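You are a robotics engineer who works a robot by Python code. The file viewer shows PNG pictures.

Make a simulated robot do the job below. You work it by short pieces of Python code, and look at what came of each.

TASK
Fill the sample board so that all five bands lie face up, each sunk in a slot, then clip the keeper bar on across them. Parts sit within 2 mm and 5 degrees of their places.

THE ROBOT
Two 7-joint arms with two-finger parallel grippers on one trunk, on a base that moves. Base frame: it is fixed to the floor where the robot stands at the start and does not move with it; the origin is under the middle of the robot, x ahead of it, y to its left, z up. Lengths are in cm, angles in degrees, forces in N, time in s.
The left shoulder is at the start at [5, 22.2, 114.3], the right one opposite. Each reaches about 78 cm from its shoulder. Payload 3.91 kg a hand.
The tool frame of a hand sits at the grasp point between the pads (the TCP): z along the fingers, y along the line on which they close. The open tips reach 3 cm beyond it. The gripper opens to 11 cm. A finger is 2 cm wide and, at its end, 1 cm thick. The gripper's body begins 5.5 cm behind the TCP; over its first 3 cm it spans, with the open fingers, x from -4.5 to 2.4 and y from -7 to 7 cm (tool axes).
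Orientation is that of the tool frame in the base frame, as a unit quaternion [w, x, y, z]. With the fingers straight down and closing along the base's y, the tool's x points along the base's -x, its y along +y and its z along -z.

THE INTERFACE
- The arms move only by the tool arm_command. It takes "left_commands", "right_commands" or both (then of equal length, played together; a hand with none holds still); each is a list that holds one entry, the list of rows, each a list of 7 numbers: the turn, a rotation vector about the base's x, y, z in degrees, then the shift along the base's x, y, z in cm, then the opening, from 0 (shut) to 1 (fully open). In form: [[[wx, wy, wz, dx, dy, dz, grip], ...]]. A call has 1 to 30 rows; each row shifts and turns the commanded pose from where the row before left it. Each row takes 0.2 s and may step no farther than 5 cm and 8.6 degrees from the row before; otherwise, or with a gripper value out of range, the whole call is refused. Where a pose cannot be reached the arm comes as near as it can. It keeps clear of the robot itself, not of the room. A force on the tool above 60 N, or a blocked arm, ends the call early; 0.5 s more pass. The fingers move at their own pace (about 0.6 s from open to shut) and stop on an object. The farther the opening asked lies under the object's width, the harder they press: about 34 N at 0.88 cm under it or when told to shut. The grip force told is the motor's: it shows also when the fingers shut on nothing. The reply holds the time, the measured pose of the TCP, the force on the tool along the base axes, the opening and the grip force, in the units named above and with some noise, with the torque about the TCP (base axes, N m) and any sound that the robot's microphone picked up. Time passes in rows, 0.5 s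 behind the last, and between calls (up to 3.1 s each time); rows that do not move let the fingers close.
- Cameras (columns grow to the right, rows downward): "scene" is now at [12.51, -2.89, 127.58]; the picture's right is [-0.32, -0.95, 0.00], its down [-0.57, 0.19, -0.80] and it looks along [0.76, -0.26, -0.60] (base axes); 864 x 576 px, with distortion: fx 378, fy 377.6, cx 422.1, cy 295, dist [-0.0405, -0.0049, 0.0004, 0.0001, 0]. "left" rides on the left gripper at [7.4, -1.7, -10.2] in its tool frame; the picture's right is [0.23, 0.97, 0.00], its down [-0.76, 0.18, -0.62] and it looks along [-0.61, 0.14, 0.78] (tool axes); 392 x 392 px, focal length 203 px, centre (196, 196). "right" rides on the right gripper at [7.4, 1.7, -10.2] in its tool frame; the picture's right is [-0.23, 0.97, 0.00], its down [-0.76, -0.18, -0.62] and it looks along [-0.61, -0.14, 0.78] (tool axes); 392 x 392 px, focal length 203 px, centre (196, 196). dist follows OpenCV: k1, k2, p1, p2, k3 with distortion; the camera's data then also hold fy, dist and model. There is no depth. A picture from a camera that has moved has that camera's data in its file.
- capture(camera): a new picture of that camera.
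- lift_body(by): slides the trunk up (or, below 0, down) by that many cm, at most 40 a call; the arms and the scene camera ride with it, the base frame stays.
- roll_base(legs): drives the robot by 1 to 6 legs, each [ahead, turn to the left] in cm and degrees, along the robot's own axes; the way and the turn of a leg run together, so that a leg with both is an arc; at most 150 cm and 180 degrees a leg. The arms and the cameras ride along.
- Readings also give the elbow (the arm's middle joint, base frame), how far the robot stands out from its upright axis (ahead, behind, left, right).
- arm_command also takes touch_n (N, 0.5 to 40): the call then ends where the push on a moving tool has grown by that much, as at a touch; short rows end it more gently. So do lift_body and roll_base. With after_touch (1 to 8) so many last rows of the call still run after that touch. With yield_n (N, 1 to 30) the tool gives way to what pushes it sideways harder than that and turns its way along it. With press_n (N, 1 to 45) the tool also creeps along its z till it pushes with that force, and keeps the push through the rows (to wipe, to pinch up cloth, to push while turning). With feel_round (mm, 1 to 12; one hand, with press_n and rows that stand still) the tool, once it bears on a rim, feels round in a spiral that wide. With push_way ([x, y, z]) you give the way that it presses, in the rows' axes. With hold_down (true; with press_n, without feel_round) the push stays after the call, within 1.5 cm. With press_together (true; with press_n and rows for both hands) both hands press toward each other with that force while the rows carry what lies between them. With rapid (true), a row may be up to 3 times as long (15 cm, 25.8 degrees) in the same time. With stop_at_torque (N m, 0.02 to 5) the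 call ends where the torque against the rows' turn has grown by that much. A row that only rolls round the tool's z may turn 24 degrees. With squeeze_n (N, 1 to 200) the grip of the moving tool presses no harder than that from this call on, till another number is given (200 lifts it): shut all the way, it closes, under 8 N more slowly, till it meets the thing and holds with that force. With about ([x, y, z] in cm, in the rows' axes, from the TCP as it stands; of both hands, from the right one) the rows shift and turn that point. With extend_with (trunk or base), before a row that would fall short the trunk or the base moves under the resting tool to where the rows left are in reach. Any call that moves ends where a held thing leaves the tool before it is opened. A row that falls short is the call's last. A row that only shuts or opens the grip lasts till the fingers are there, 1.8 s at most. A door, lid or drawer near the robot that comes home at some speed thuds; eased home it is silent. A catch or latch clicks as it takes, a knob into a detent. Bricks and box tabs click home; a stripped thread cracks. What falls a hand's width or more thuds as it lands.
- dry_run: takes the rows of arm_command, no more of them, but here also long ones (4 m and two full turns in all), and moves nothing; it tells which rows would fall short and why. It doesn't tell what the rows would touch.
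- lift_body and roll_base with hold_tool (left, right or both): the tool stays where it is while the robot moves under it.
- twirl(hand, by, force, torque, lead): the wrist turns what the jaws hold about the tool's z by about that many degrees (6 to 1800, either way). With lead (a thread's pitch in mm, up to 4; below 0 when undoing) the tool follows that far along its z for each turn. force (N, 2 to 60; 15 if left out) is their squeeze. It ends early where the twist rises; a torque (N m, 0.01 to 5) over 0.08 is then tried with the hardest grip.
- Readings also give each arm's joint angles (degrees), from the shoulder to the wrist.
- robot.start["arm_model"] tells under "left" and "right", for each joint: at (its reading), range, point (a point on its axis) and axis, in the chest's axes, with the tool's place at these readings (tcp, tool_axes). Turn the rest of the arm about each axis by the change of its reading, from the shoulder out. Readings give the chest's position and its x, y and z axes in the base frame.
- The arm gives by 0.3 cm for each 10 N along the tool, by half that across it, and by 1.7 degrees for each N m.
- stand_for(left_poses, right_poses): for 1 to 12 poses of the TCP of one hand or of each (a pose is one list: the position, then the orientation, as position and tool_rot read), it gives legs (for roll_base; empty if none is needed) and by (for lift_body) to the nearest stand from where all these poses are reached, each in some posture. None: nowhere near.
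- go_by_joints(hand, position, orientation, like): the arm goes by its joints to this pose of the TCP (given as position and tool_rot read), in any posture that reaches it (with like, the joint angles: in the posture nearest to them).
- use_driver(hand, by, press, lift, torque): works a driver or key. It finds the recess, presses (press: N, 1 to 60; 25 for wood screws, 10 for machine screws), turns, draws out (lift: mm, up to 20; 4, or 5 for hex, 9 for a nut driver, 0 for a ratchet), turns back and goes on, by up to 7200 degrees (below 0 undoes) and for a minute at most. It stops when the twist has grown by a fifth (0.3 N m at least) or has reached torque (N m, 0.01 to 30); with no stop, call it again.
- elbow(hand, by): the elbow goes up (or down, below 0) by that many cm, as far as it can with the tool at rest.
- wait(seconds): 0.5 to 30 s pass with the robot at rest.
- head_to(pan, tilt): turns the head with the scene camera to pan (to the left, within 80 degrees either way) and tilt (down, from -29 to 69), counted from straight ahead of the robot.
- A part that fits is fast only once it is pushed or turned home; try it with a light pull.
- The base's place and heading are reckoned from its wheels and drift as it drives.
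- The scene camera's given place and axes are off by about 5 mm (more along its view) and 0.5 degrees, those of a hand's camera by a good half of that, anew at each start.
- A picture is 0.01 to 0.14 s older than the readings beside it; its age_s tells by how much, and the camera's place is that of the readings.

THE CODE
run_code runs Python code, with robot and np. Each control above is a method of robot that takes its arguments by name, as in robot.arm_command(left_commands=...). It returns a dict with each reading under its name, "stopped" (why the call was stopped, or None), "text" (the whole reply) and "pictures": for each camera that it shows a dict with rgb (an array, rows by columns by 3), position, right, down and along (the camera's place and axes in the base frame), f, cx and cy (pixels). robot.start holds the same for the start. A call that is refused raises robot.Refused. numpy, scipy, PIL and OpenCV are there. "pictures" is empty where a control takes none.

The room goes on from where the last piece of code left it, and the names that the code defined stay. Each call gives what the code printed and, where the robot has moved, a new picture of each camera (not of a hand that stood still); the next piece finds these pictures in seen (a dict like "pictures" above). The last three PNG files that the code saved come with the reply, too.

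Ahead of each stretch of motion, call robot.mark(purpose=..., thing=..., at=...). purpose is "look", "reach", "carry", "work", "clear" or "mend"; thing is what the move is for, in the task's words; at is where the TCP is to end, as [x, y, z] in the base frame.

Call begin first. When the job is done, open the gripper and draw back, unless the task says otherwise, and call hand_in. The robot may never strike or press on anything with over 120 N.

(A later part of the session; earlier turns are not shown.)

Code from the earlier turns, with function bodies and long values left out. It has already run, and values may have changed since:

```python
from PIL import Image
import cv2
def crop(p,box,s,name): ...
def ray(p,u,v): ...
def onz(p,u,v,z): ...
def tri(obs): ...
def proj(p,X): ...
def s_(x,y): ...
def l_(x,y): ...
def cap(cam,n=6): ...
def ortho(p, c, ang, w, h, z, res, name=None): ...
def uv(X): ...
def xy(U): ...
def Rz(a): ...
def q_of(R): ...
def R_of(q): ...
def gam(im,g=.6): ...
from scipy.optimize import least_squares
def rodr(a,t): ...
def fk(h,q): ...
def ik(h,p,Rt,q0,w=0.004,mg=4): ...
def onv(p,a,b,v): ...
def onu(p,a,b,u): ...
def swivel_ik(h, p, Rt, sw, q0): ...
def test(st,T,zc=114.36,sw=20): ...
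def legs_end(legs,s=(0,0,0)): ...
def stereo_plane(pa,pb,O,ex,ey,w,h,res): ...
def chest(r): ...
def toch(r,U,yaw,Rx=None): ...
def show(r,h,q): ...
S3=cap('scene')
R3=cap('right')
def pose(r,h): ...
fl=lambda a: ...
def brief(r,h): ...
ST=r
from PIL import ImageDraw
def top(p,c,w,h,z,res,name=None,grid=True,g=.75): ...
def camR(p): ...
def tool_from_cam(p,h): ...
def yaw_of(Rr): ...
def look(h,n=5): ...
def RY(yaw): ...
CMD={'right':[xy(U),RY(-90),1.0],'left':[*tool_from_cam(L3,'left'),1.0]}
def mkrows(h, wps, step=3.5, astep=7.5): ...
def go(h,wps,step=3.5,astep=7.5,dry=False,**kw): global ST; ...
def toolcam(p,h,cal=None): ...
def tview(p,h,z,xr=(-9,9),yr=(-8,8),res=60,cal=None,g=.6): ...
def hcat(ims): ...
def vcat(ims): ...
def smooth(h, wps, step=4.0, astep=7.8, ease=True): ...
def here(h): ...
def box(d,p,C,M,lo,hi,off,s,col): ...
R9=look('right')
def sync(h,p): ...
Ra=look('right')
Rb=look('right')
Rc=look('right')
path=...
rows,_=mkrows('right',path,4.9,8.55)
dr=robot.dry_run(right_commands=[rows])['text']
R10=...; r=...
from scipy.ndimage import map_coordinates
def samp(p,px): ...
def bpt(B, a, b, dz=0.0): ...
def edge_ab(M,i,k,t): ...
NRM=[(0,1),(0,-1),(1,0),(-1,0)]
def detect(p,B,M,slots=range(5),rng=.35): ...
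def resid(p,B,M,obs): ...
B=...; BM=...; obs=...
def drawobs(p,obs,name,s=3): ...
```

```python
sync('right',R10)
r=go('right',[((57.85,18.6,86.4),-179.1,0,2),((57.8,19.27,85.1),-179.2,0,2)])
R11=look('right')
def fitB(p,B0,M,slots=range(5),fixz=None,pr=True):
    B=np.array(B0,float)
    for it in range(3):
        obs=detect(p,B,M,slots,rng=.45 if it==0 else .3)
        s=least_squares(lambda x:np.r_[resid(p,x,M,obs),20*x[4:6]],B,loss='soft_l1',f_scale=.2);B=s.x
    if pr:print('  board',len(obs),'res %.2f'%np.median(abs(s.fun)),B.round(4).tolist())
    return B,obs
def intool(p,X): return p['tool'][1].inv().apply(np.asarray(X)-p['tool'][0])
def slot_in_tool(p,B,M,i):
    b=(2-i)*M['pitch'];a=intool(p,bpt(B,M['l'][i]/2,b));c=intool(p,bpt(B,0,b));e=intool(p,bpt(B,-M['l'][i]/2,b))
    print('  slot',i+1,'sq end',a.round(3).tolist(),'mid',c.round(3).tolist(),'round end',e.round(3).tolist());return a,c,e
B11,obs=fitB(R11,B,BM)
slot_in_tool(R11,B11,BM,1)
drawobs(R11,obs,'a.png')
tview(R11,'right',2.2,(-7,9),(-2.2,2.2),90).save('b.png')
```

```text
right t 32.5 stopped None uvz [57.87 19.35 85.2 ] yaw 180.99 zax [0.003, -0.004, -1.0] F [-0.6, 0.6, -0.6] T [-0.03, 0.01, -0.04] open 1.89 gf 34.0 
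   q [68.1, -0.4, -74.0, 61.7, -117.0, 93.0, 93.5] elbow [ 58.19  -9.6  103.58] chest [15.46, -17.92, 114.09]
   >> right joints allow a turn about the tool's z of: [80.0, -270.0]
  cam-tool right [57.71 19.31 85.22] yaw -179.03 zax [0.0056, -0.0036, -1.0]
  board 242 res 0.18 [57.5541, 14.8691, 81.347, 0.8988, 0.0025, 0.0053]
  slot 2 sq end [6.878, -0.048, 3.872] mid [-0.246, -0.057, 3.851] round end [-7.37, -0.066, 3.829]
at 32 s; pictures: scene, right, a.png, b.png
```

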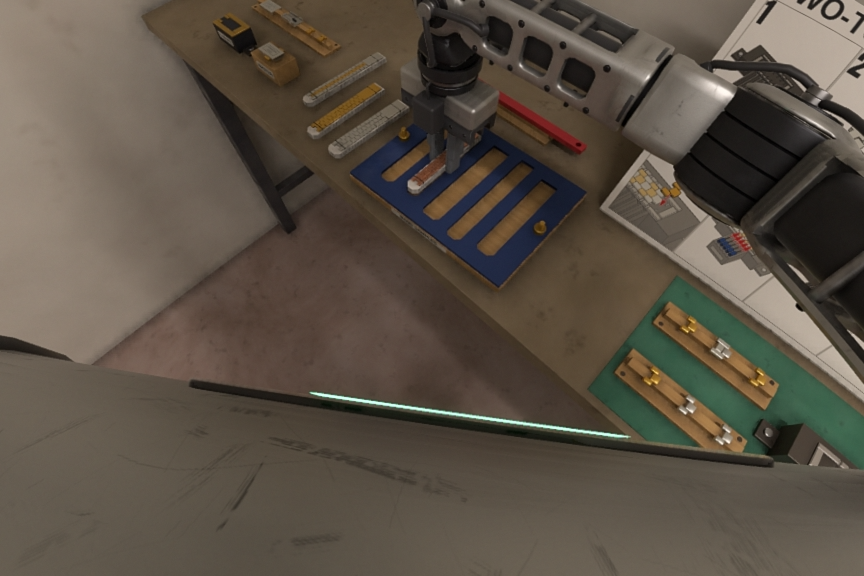

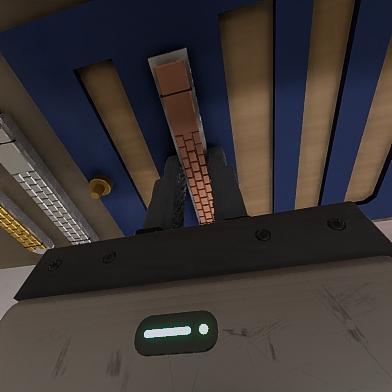

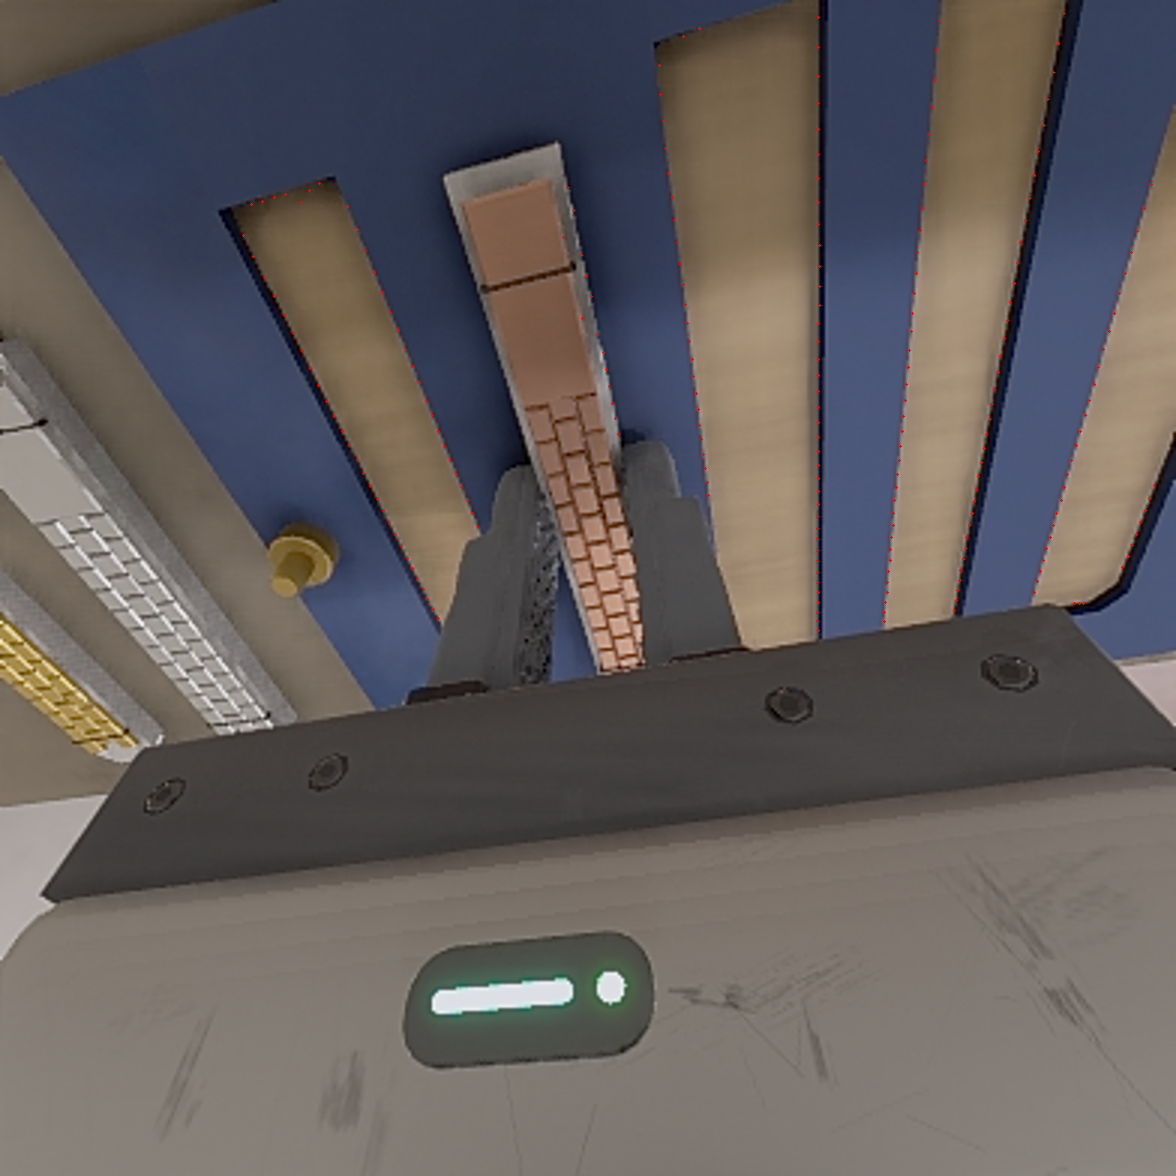

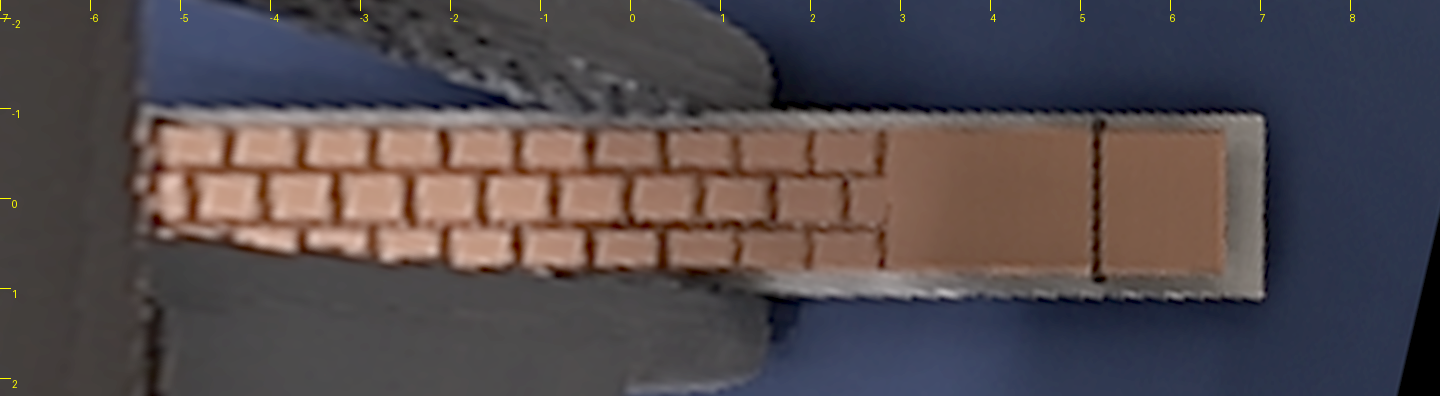

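```python
def edge_ab(M,i,k,t):
    b0=M['b'][i]
    if k<2: return t,b0+(1,-1)[k]*M['w'][i]/2
    return (1,-1)[k-2]*M['l'][i]/2,b0+t
def detect(p,B,M,slots=range(5),rng=.35):
    obs=[];H,W=p['rgb'].shape[:2];ss=np.linspace(-rng,rng,57)
    for i in slots:
        for k in range(4):
            ts=np.arange(-M['l'][i]/2+1.2,M['l'][i]/2-.2,.3) if k<2 else np.linspace(-1,1,15)*(M['w'][i]/2-(.25 if k==2 else .8))
            for t in ts:
                a,b=edge_ab(M,i,k,t);n=NRM[k]
                px=proj(p,bpt(B,a+n[0]*ss,b+n[1]*ss));pi=proj(p,bpt(B,a-n[0]*np.array([.8,.9]),b-n[1]*np.array([.8,.9])))
                if px.min()<1 or px[:,0].max()>W-2 or px[:,1].max()>H-2: continue
                v=samp(p,px);ins=samp(p,pi).mean(0);out=v[-3:].mean(0)
                if not(ins[0]>1.3*ins[2] and ins[0]>25 and out[2]>1.5*out[0] and out[2]>22):continue
                ft=v[:,2]-v[:,0]*ins[2]/ins[0]
                g=np.gradient(ft);j=np.argmax(np.convolve(g,np.ones(7),'same'))
                hw=int(np.clip(1.6/np.linalg.norm(px[1]-px[0]),3,20));lo,hi=max(0,j-hw),min(57,j+hw+1);w=np.clip(g[lo:hi],0,None)
                obs.append((i,k,t,False,(px[lo:hi]*w[:,None]).sum(0)/w.sum()))
    return obs
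BM['b']=(2-np.arange(5))*BM['pitch']
def joint(ps,Bs,M,slots=None):
    for it in range(2):
        O=[detect(p,b,M,slots[j] if slots else range(5)) for j,(p,b) in enumerate(zip(ps,Bs))]
        def unp(x): return [x[13+6*j:19+6*j] for j in range(len(ps))],dict(b=np.r_[M['b'][0],x[0:3],M['b'][4]],w=x[3:8],l=x[8:13],d=.4)
        def f(x):
            Bs,Mm=unp(x);return np.concatenate([np.r_[resid(p,b,Mm,o),20*b[4:6]] for p,b,o in zip(ps,Bs,O)])
        s=least_squares(f,np.concatenate([M['b'][1:4],M['w'],M['l']]+list(Bs)),loss='soft_l1',f_scale=.2);Bs,M=unp(s.x)
    print([len(o) for o in O],np.median(abs(s.fun)),{k:np.round(v,3).tolist() for k,v in M.items()})
    for b in Bs:print(b.round(4).tolist())
    return Bs,M,O
(B10,B11),BM,O=joint([R10,R11],[B,B11],BM)
def slot_in_tool(p,B,M,i):
    b=M['b'][i];a=intool(p,bpt(B,M['l'][i]/2,b));c=intool(p,bpt(B,0,b));e=intool(p,bpt(B,-M['l'][i]/2,b))
    print('  slot',i+1,'sq end',a.round(3).tolist(),'mid',c.round(3).tolist(),'round end',e.round(3).tolist());return a,c,e
slot_in_tool(R11,B11,BM,1)
drawobs(R11,O[1],'a.png')
def band_in_tool(p,h,z,w,xe,pr=True):
    q=toolcam(p,h);ss=np.linspace(-.3,.3,61);out={}
    def edge(X0,n):
        X=X0[:,None,:]+ss[None,:,None]*np.array(n);v=samp(p,proj(q,X))[...,1].mean(0);g=-np.gradient(v);j=np.argmax(np.convolve(g,np.ones(7),'same'))
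        lo,hi=max(0,j-8),min(61,j+9);wt=np.clip(g[lo:hi],0,None);return (ss[lo:hi]*wt).sum()/wt.sum()
    for s in (-1,1):
        out[s]=[s*(w/2+edge(np.array([[x,s*w/2,z] for x in np.linspace(x0-.6,x0+.6,25)]),(0,s,0))) for x0 in (-4,2.5,4.5,xe-.8)]
    out['x']=xe+edge(np.array([[xe,y,z] for y in np.linspace(-.7,.7,25)]),(1,0,0))
    if pr:print('  band',{k:np.round(v,3).tolist() for k,v in out.items()})
    return out
band_in_tool(R11,'right',2.2,2.0,7.0);
```

```text
[462, 343] 0.19829829016440179 {'b': [8.964, 4.515, -0.017, -4.493, -8.964], 'w': [2.47, 2.034, 2.943, 2.32, 2.737], 'l': [15.318, 14.329, 16.333, 17.359, 15.328], 'd': 0.4}
[57.7721, 14.8187, 81.3154, 0.908, 0.0012, 0.0043]
[57.6044, 14.9191, 81.3756, 0.9074, 0.0045, -0.0025]
  slot 2 sq end [6.969, -0.132, 3.864] mid [-0.195, -0.14, 3.857] round end [-7.36, -0.148, 3.85]
  band {-1: [-0.98, -0.951, -0.938, -0.93], 1: [1.08, 1.081, 1.091, 1.103], 'x': 7.034}
at 32 s; pictures: a.png
```

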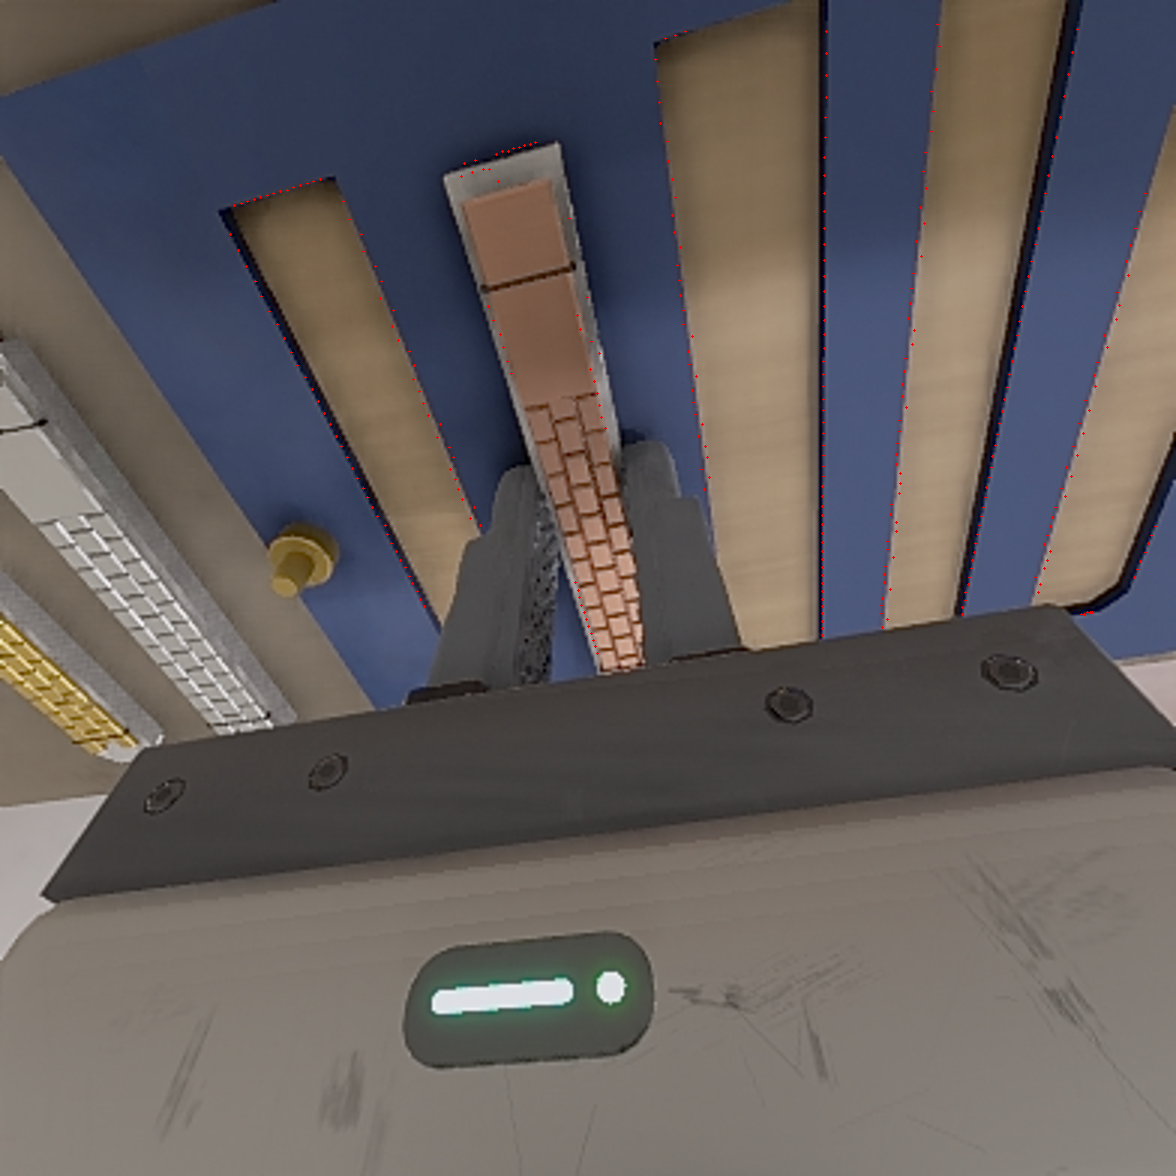

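```python
def detect(p,B,M,slots=range(5),rng=.35):
    obs=[];C=uv(p['position']);c,s=np.cos(np.radians(B[3])),np.sin(np.radians(B[3]))
    ca,cb=c*(C[0]-B[0])+s*(C[1]-B[1]),-s*(C[0]-B[0])+c*(C[1]-B[1]);H,W=p['rgb'].shape[:2]
    ss=np.linspace(-rng,rng,57)
    for i in slots:
        for k in range(4):
            ts=np.arange(-M['l'][i]/2+1.2,M['l'][i]/2-.2,.4) if k<2 else np.linspace(-1,1,11)*(M['w'][i]/2-(.3 if k==2 else .8))
            for t in ts:
                a,b=edge_ab(M,i,k,t);n=NRM[k];low=((ca-a)*n[0]+(cb-b)*n[1])<0
                chroma=(k==2 and abs(ca-a)<3)
                if chroma: low=False
                px=proj(p,bpt(B,a+n[0]*ss,b+n[1]*ss,-M['d']*low))
                if px.min()<1 or px[:,0].max()>W-2 or px[:,1].max()>H-2: continue
                v=samp(p,px);ins=v[:4].mean(0);out=v[-3:].mean(0)
                if not(ins[0]>1.3*ins[2] and ins[0]>22 and out[2]>1.25*out[0] and ins[0]>out[0]+10):continue
                g=np.gradient(v[:,2]-v[:,0]*ins[2]/ins[0]) if chroma else -np.gradient(v@[.3,.59,.11])
                j=np.argmax(np.convolve(g,np.ones(5),'same'))
                hw=int(np.clip((2.5 if chroma else 1.3)/np.linalg.norm(px[1]-px[0]),3,20));lo,hi=max(0,j-hw),min(57,j+hw+1);w=np.clip(g[lo:hi],0,None)
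                if w.sum()>0: obs.append((i,k,t,low,(px[lo:hi]*w[:,None]).sum(0)/w.sum()))
    return obs
BM=dict(b=(2-np.arange(5))*4.482,w=np.array([2.5,2.1,2.9,2.3,2.7]),l=np.array([15.3,14.3,16.3,17.3,15.3]),d=.4)
(B10,B11),BMj,O=joint([R10,R11],[B,B11],BM,[range(5),[0,2,3,4]])
slot_in_tool(R11,B11,BMj,1)
B11,obs=fitB(R11,B11,BM,[0,2,3,4]);slot_in_tool(R11,B11,BM,1)
def bview(p,B,M,name=None,res=55,ar=(-9,11),br=(-14,14),dz=0,g=.6,lines=True):
    A=np.arange(ar[1],ar[0],-1/res);Bb=np.arange(br[1],br[0],-1/res)
    m=proj(p,bpt(B,A[:,None],Bb[None,:],dz)).astype(np.float32);im=Image.fromarray(gam(cv2.remap(p['rgb'],m[...,0],m[...,1],cv2.INTER_CUBIC),g));d=ImageDraw.Draw(im)
    if lines:
        for i in range(5):
            for sa in (-1,1):
                for sb in (-1,1):
                    x=(br[1]-M['b'][i]-sb*M['w'][i]/2)*res;y=(ar[1]-sa*M['l'][i]/2)*res
                    d.line([(x,y),(x+sb*12,y)],fill='red');d.line([(x,y),(x,y+sa*12)],fill='red')
    if name: im.save(name)
    return im
vcat([bview(p,b,BM,res=90,ar=(5,11),br=(-3,12)) for p,b in ((R10,B10),(R11,B11))]).save('a.png')
```

```text
[346, 231] 0.1027568355899351 {'b': [8.964, 4.476, 0.008, -4.484, -8.964], 'w': [2.488, 2.096, 2.92, 2.294, 2.671], 'l': [15.301, 14.289, 16.329, 17.255, 15.235], 'd': 0.4}
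[57.7746, 14.8261, 81.307, 0.8477, -0.0015, 0.002]
[57.5964, 14.8778, 81.3465, 0.825, 0.0002, 0.0047]
  slot 2 sq end [6.947, -0.041, 3.892] mid [-0.198, -0.059, 3.854] round end [-7.342, -0.078, 3.816]
  board 232 res 0.15 [57.6069, 14.8793, 81.3467, 0.8777, 0.0022, 0.003]
  slot 2 sq end [6.959, -0.055, 3.885] mid [-0.191, -0.066, 3.861] round end [-7.341, -0.078, 3.838]
at 32 s; pictures: a.png
```

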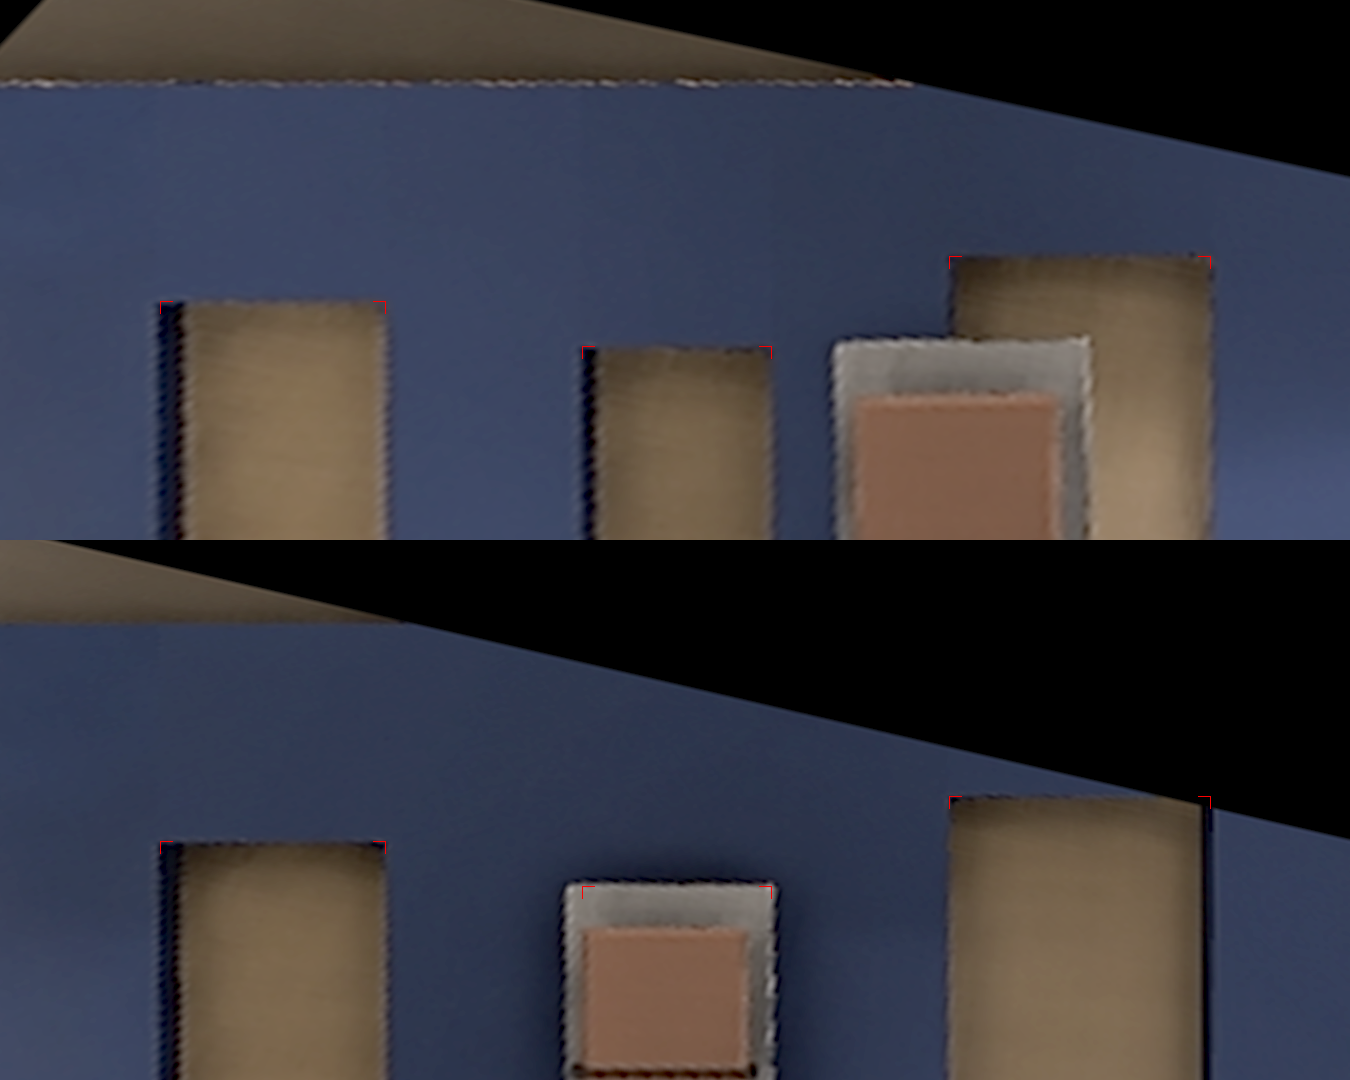

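```python
def rel(h,d,dyaw=0): return (here(h)+np.array(d),Rz(dyaw)*CMD[h][1])
U1,Rn=rel('right',(-.15,.105,-.45),.15);U2,_=rel('right',(-.15,.105,-1.15))
r=go('right',[(U1,Rn,0,2),(U2,None,0,7)],touch_n=2.5)
R12=look('right')
B12,obs=fitB(R12,B11,BM,[0,2,3,4]);slot_in_tool(R12,B12,BM,1);band_in_tool(R12,'right',2.2,2.0,7.0)
bview(R12,B12,BM,'a.png',res=70,ar=(-7,9),br=(-3,12));
```

```text
right t 33.6 stopped stopped in row 3 (right hand): the force on the tool changed by as much as was asked; the commanded pose now lies on the row's line, as far along as the tool got uvz [57.59 19.29 84.88] yaw 180.99 zax [0.001, -0.004, -1.0] F [0.2, -0.7, 1.4] T [0.01, 0.0, 0.02] open 1.89 gf 33.6 
   q [67.9, -0.6, -74.2, 61.3, -117.1, 92.7, 93.4] elbow [ 57.91  -9.39 103.3 ] chest [15.52, -17.84, 114.23]
   >> right joints allow a turn about the tool's z of: [80.0, -270.0]
   >> stopped in row 3 (right hand): the force on the tool changed by as much as was asked; the commanded pose now lies on the row's line, as far along as the tool got
  cam-tool right [57.66 19.25 84.97] yaw -179.00 zax [0.0021, -0.0042, -1.0]
  board 224 res 0.14 [57.6284, 14.7449, 81.3467, 0.8976, -0.0001, 0.0006]
  slot 2 sq end [7.043, 0.015, 3.634] mid [-0.107, 0.003, 3.619] round end [-7.257, -0.01, 3.604]
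  band {-1: [-0.979, -0.951, -0.938, -0.93], 1: [1.061, 1.073, 1.082, 1.094], 'x': 7.03}
at 34 s; pictures: scene, a.png
```

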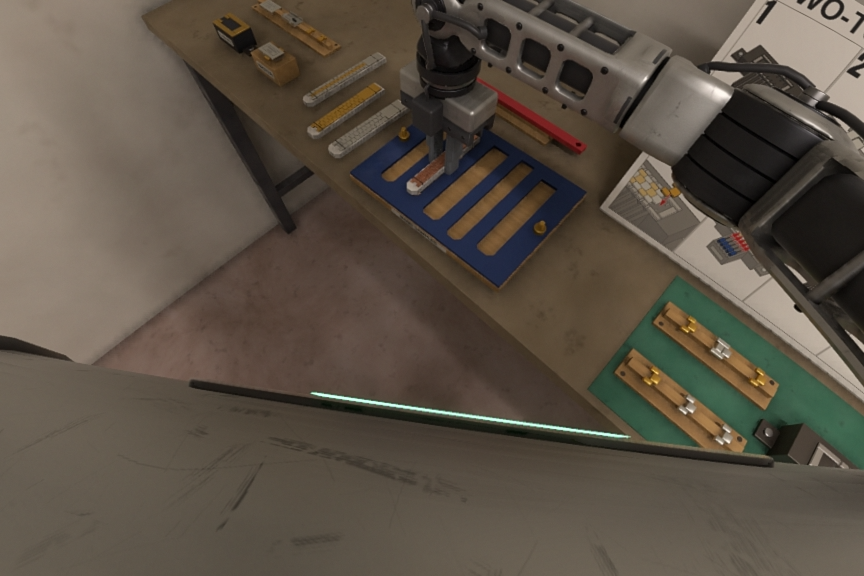

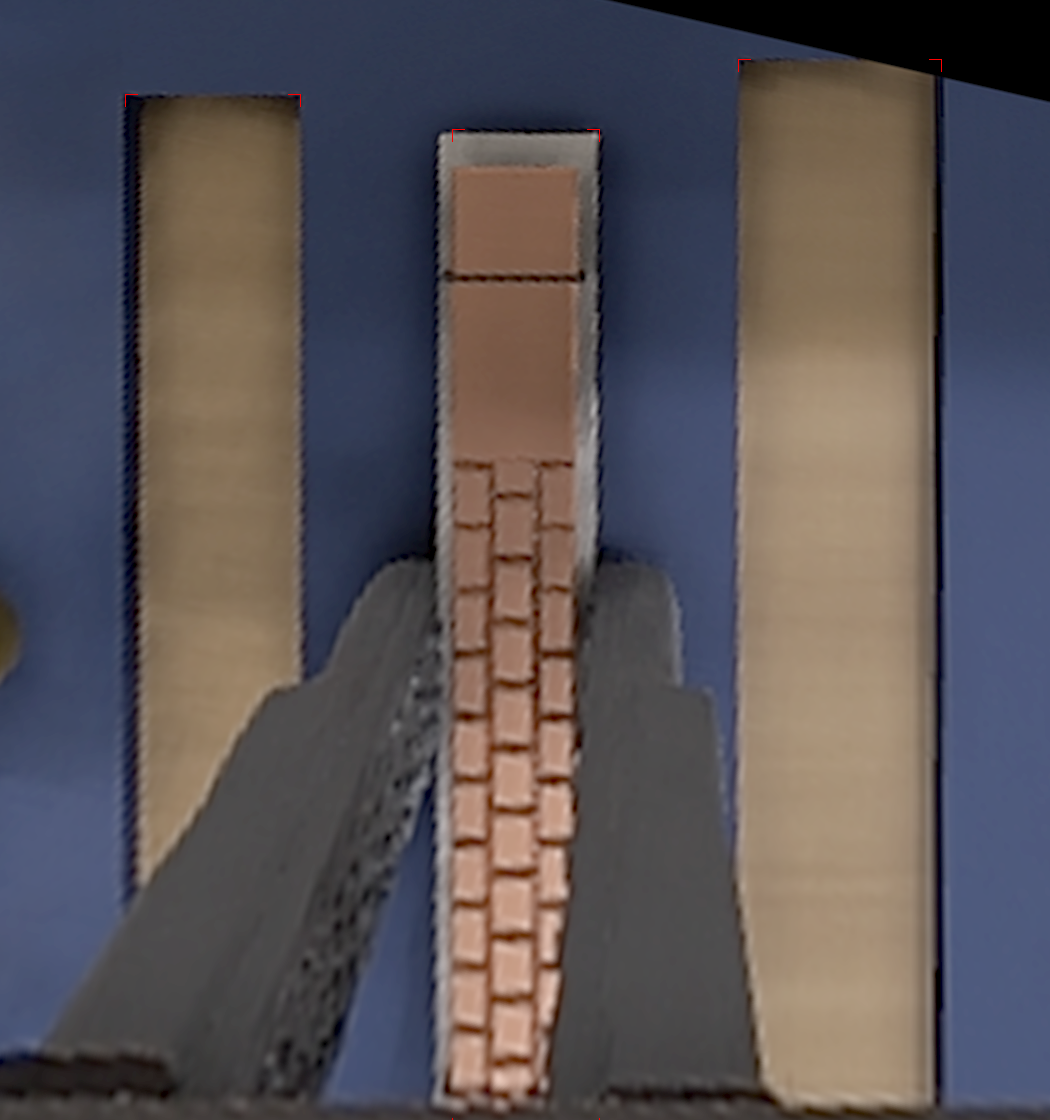

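```python
S12=cap('scene',8);L12=cap('left',8)
crop(S12,(370,110,520,230),8,'a.png');crop(L12,(40,0,240,200),5,'b.png')
B3=np.array(B10)
for dv in (0,):
    B3,obs=fitB(R3,B10+[0,dv,0,0,0,0],BM)
X,e=tri([(p,*proj(p,bpt(b,0,0))) for p,b in ((R3,B3),(R10,B10),(R11,B11),(R12,B12))]);print(uv(X),e)
for p,b in ((R3,B3),(R10,B10),(R11,B11),(R12,B12)): print(np.linalg.norm(X-p['position'])/np.linalg.norm(bpt(b,0,0)-p['position']))
BS,obs=fitB(S3,B10+[.3,0,0,.8,0,0],BM)
```

```text
board 265 res 0.08 [58.1879, 15.221, 80.8728, 0.775, 0.0037, -0.007]
[57.87 14.82 81.62] [0.17924946608177691, 0.04349037842926992, 0.1618551714174786, 0.079908804996168]
0.9825275126969705
0.9829267447321846
0.978663882108833
0.9773948756555881
  board 468 res 0.07 [58.2129, 14.9218, 81.2301, 1.3453, 0.0017, -0.0084]
at 34 s; pictures: a.png, b.png
```

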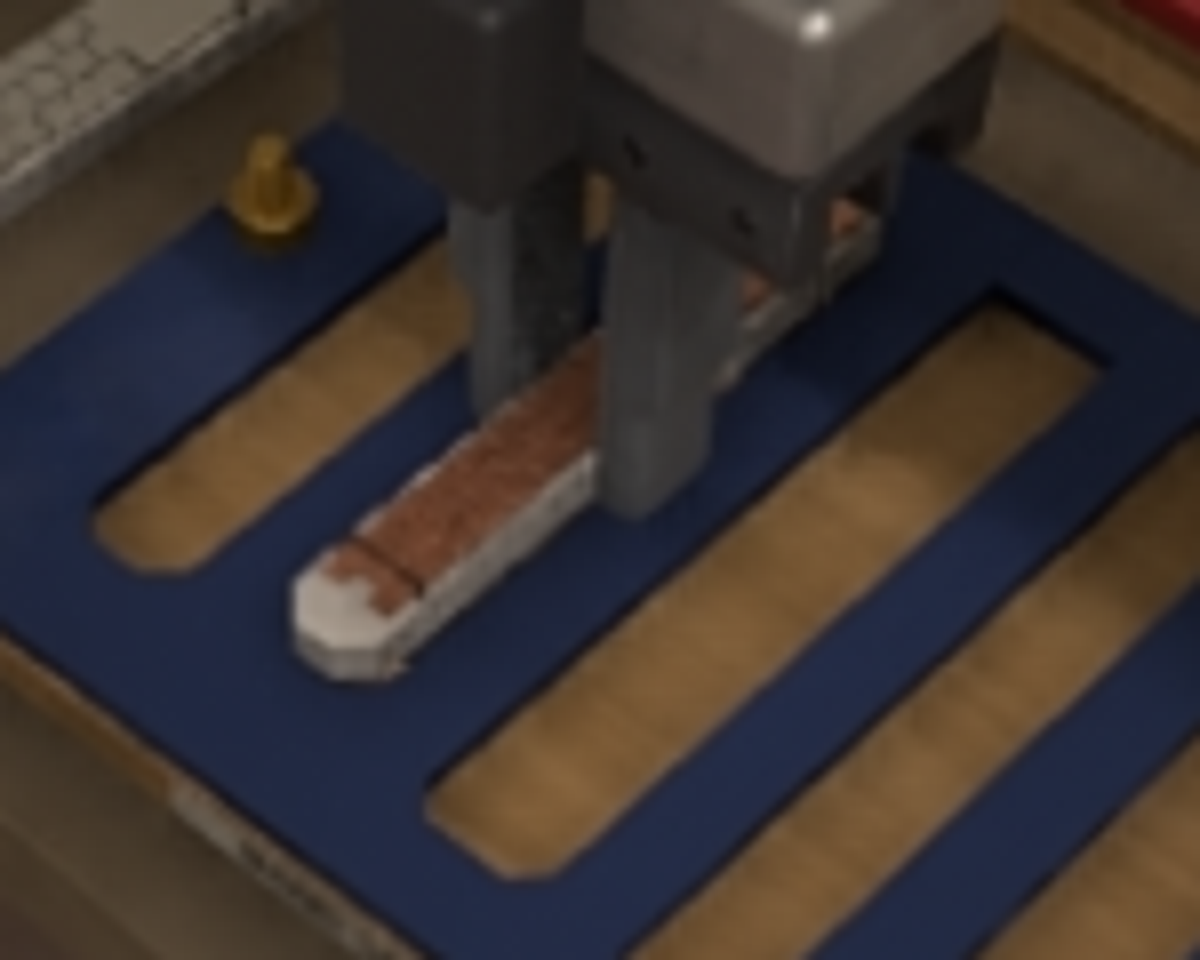

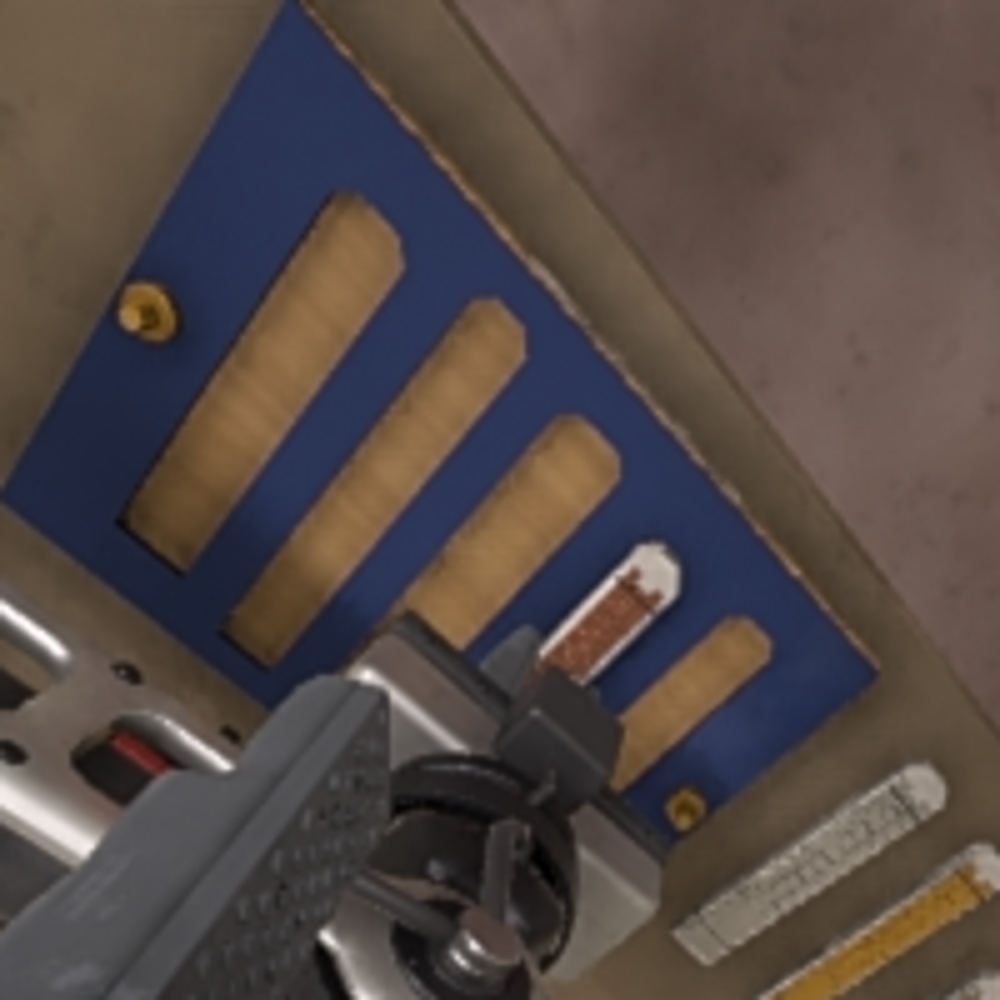

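```python
k=4.4/4.482
BM=dict(b=BM['b']*k,w=BM['w']*k,l=BM['l']*k,d=.4)
B12,obs=fitB(R12,B12+[.14,.05,.25,0,0,0],BM,[0,2,3,4]);slot_in_tool(R12,B12,BM,1)
robot.mark(purpose="clear",thing="copper band",at=fl(xy((57.6,19.3,89))))
r=go('right',[(here('right'),None,2.7)])
R13=look('right');S13=cap('scene',8)
B13,obs=fitB(R13,B12,BM,[0,2,3,4])
crop(S13,(370,110,520,230),7,'a.png')
bview(R13,B13,BM,'b.png',res=60,ar=(-7,9),br=(-3,12));
```

```text
board 220 res 0.15 [57.7639, 14.798, 81.6017, 0.8928, -0.0004, 0.0011]
  slot 2 sq end [7.049, 0.048, 3.379] mid [0.03, 0.035, 3.362] round end [-6.989, 0.022, 3.345]
right t 34.2 stopped None uvz [57.66 19.31 84.79] yaw 180.99 zax [0.001, -0.004, -1.0] F [-0.5, 0.2, 1.0] T [0.01, -0.02, 0.0] open 2.67 gf 0.1 
   q [67.9, -0.6, -74.2, 61.5, -117.1, 92.7, 93.5] elbow [ 58.05  -9.57 103.35] chest [15.52, -17.84, 114.24]
   >> left_mean force: [0.28, -0.28, -0.1]
   >> right_mean force: [-0.12, 0.08, 0.38]
   >> right joints allow a turn about the tool's z of: [80.0, -270.0]
  cam-tool right [57.7  19.18 84.85] yaw -179.15 zax [0.0038, -0.0019, -1.0]
  board 214 res 0.14 [57.8666, 14.7754, 81.4712, 0.7679, 0.0023, 0.0042]
at 34 s; pictures: scene, right, a.png, b.png
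```

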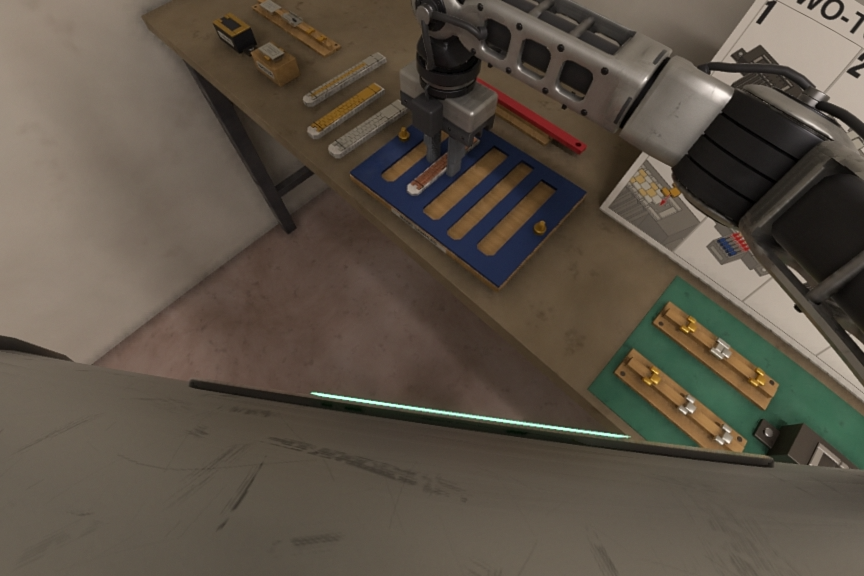

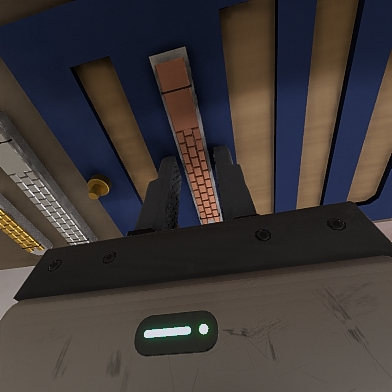

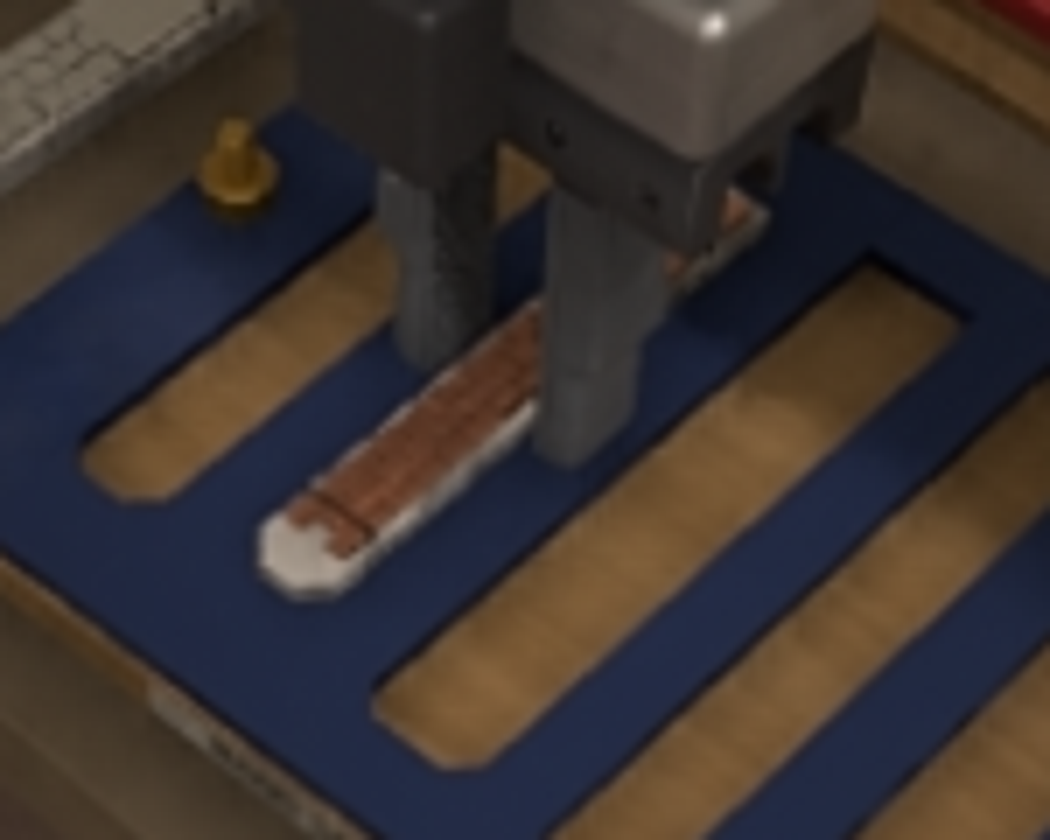

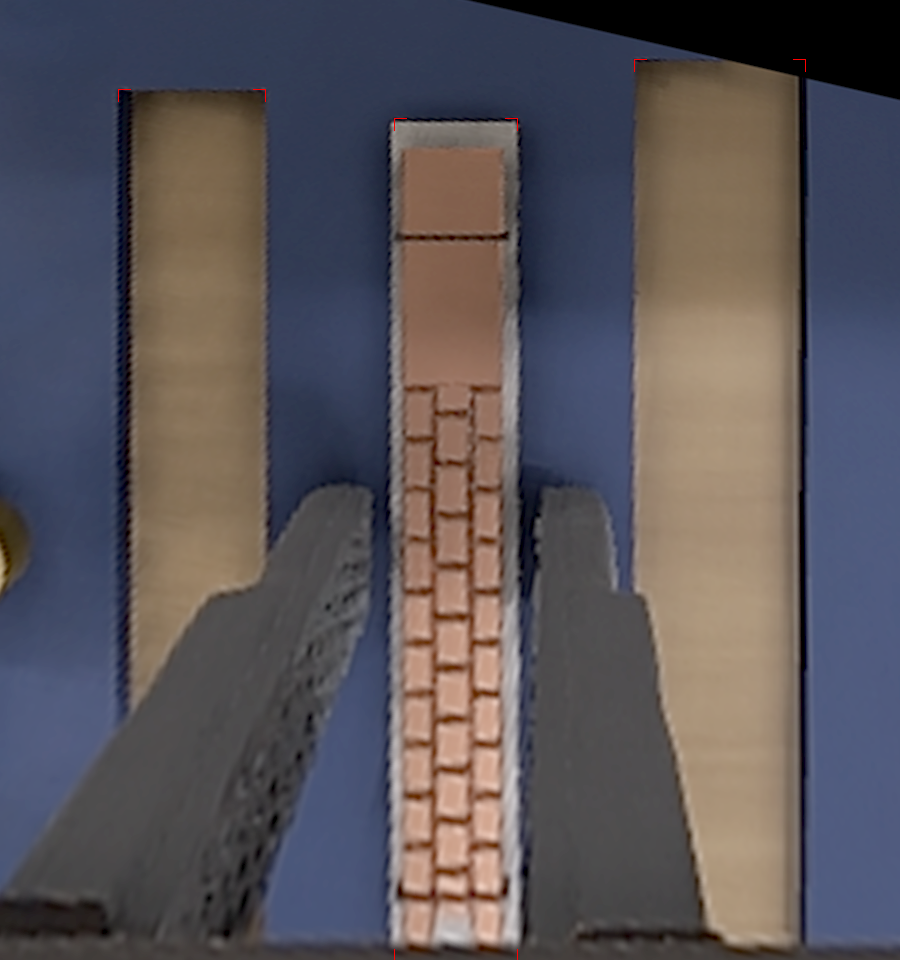

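```python
sync('right',R13)
robot.mark(purpose="reach",thing="black band",at=fl(xy((81.3,-54.5,83.1))))
path=smooth('right',[(here('right'),-179,2.7),((57.8,19.0,87.5),-179,2.7),((59.5,8,90.5),-182,3),((61.5,-10,91),-195,3),((62.5,-30,92),-218,3.5),((65.5,-47,92),-243,5),((73,-54.8,91),-258,7.5),((80.3,-54.7,87.5),-262.1,8.6)],step=4.2)
print(len(path))
def gochk(h,path,**kw):
    rows,_=mkrows(h,path,4.9,8.55)
    dr=robot.dry_run(**{h+'_commands':[rows]})['text']
    if not dr.startswith('every row'): raise RuntimeError(dr)
    return go(h,path,step=4.9,astep=8.55,**kw)
r=gochk('right',path)
R14=look('right')
top(R14,(83,-54),26,16,80.85,50,'a.png');
```

```text
23
right t 39.6 stopped None uvz [ 80.25 -54.49  87.69] yaw 98.06 zax [0.004, 0.002, -1.0] F [-0.2, 0.1, 0.1] T [0.03, -0.01, -0.03] open 8.67 gf 0.0 
   q [53.1, 99.3, -78.7, 66.1, -73.8, 69.2, 82.5] elbow [ 52.8  -52.88 116.49] chest [15.53, -17.84, 114.19]
   >> right joints allow a turn about the tool's z of: [90.0, -250.0]
  cam-tool right [ 80.31 -54.33  87.64] yaw 98.10 zax [0.0045, 0.0012, -1.0]
at 40 s; pictures: scene, right, a.png
```

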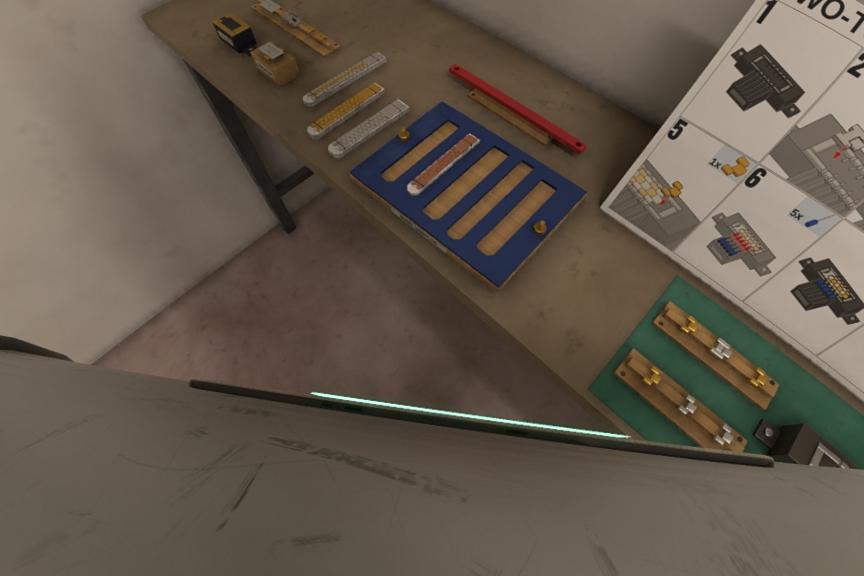

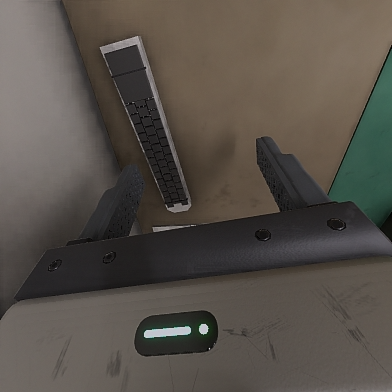

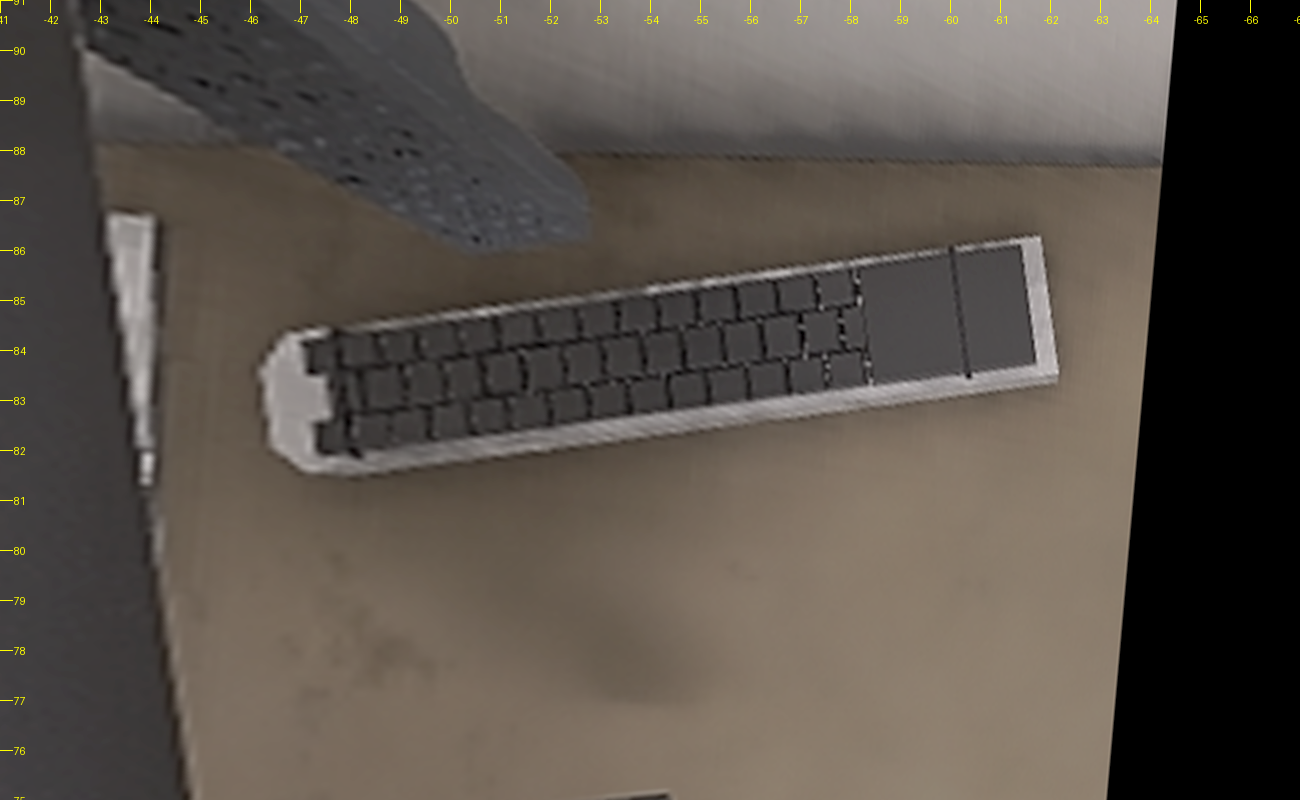

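```python
sync('right',R14)
r=go('right',[((81.55,-54.8,85.3),97.6,8.6,2),((81.55,-54.8,83.45),None,8.6,2)],touch_n=4)
R15=look('right')
top(R15,(83,-54),26,16,80.85,40,'a.png')
if not r['stopped']:
    r=go('right',[((81.5,-54.8,83.35),None,3.4,4),((81.5,-54.8,83.1),None,3.1,1),((81.5,-54.8,83.1),None,0)])
    R16=look('right')
    tview(R16,'right',2.4,(-7,9),(-2.7,2.7),80).save('b.png')
```

```text
right t 41.8 stopped None uvz [ 81.57 -55.06  83.65] yaw 97.58 zax [0.005, 0.004, -1.0] F [0.2, -0.9, 0.4] T [0.01, 0.01, -0.02] open 8.67 gf 0.0 
   q [50.5, 92.4, -81.6, 56.5, -70.0, 65.1, 78.3] elbow [ 55.11 -51.44 113.73] chest [15.53, -17.84, 114.19]
   >> right joints allow a turn about the tool's z of: [90.0, -250.0]
  cam-tool right [ 81.56 -55.    83.58] yaw 97.59 zax [0.0026, 0.0018, -1.0]
right t 44.2 stopped None uvz [ 81.55 -55.14  83.18] yaw 97.42 zax [0.006, 0.006, -1.0] F [1.1, 0.4, 4.1] T [0.0, 0.02, 0.01] open 2.71 gf 34.0 
   q [50.0, 92.2, -82.0, 56.2, -69.3, 64.4, 78.0] elbow [ 55.4  -51.38 113.65] chest [15.51, -17.8, 114.2]
   >> right joints allow a turn about the tool's z of: [90.0, -250.0]
  cam-tool right [ 81.59 -55.04  83.2 ] yaw 97.51 zax [0.0079, 0.0028, -1.0]
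at 44 s; pictures: scene, right, a.png, b.png
```

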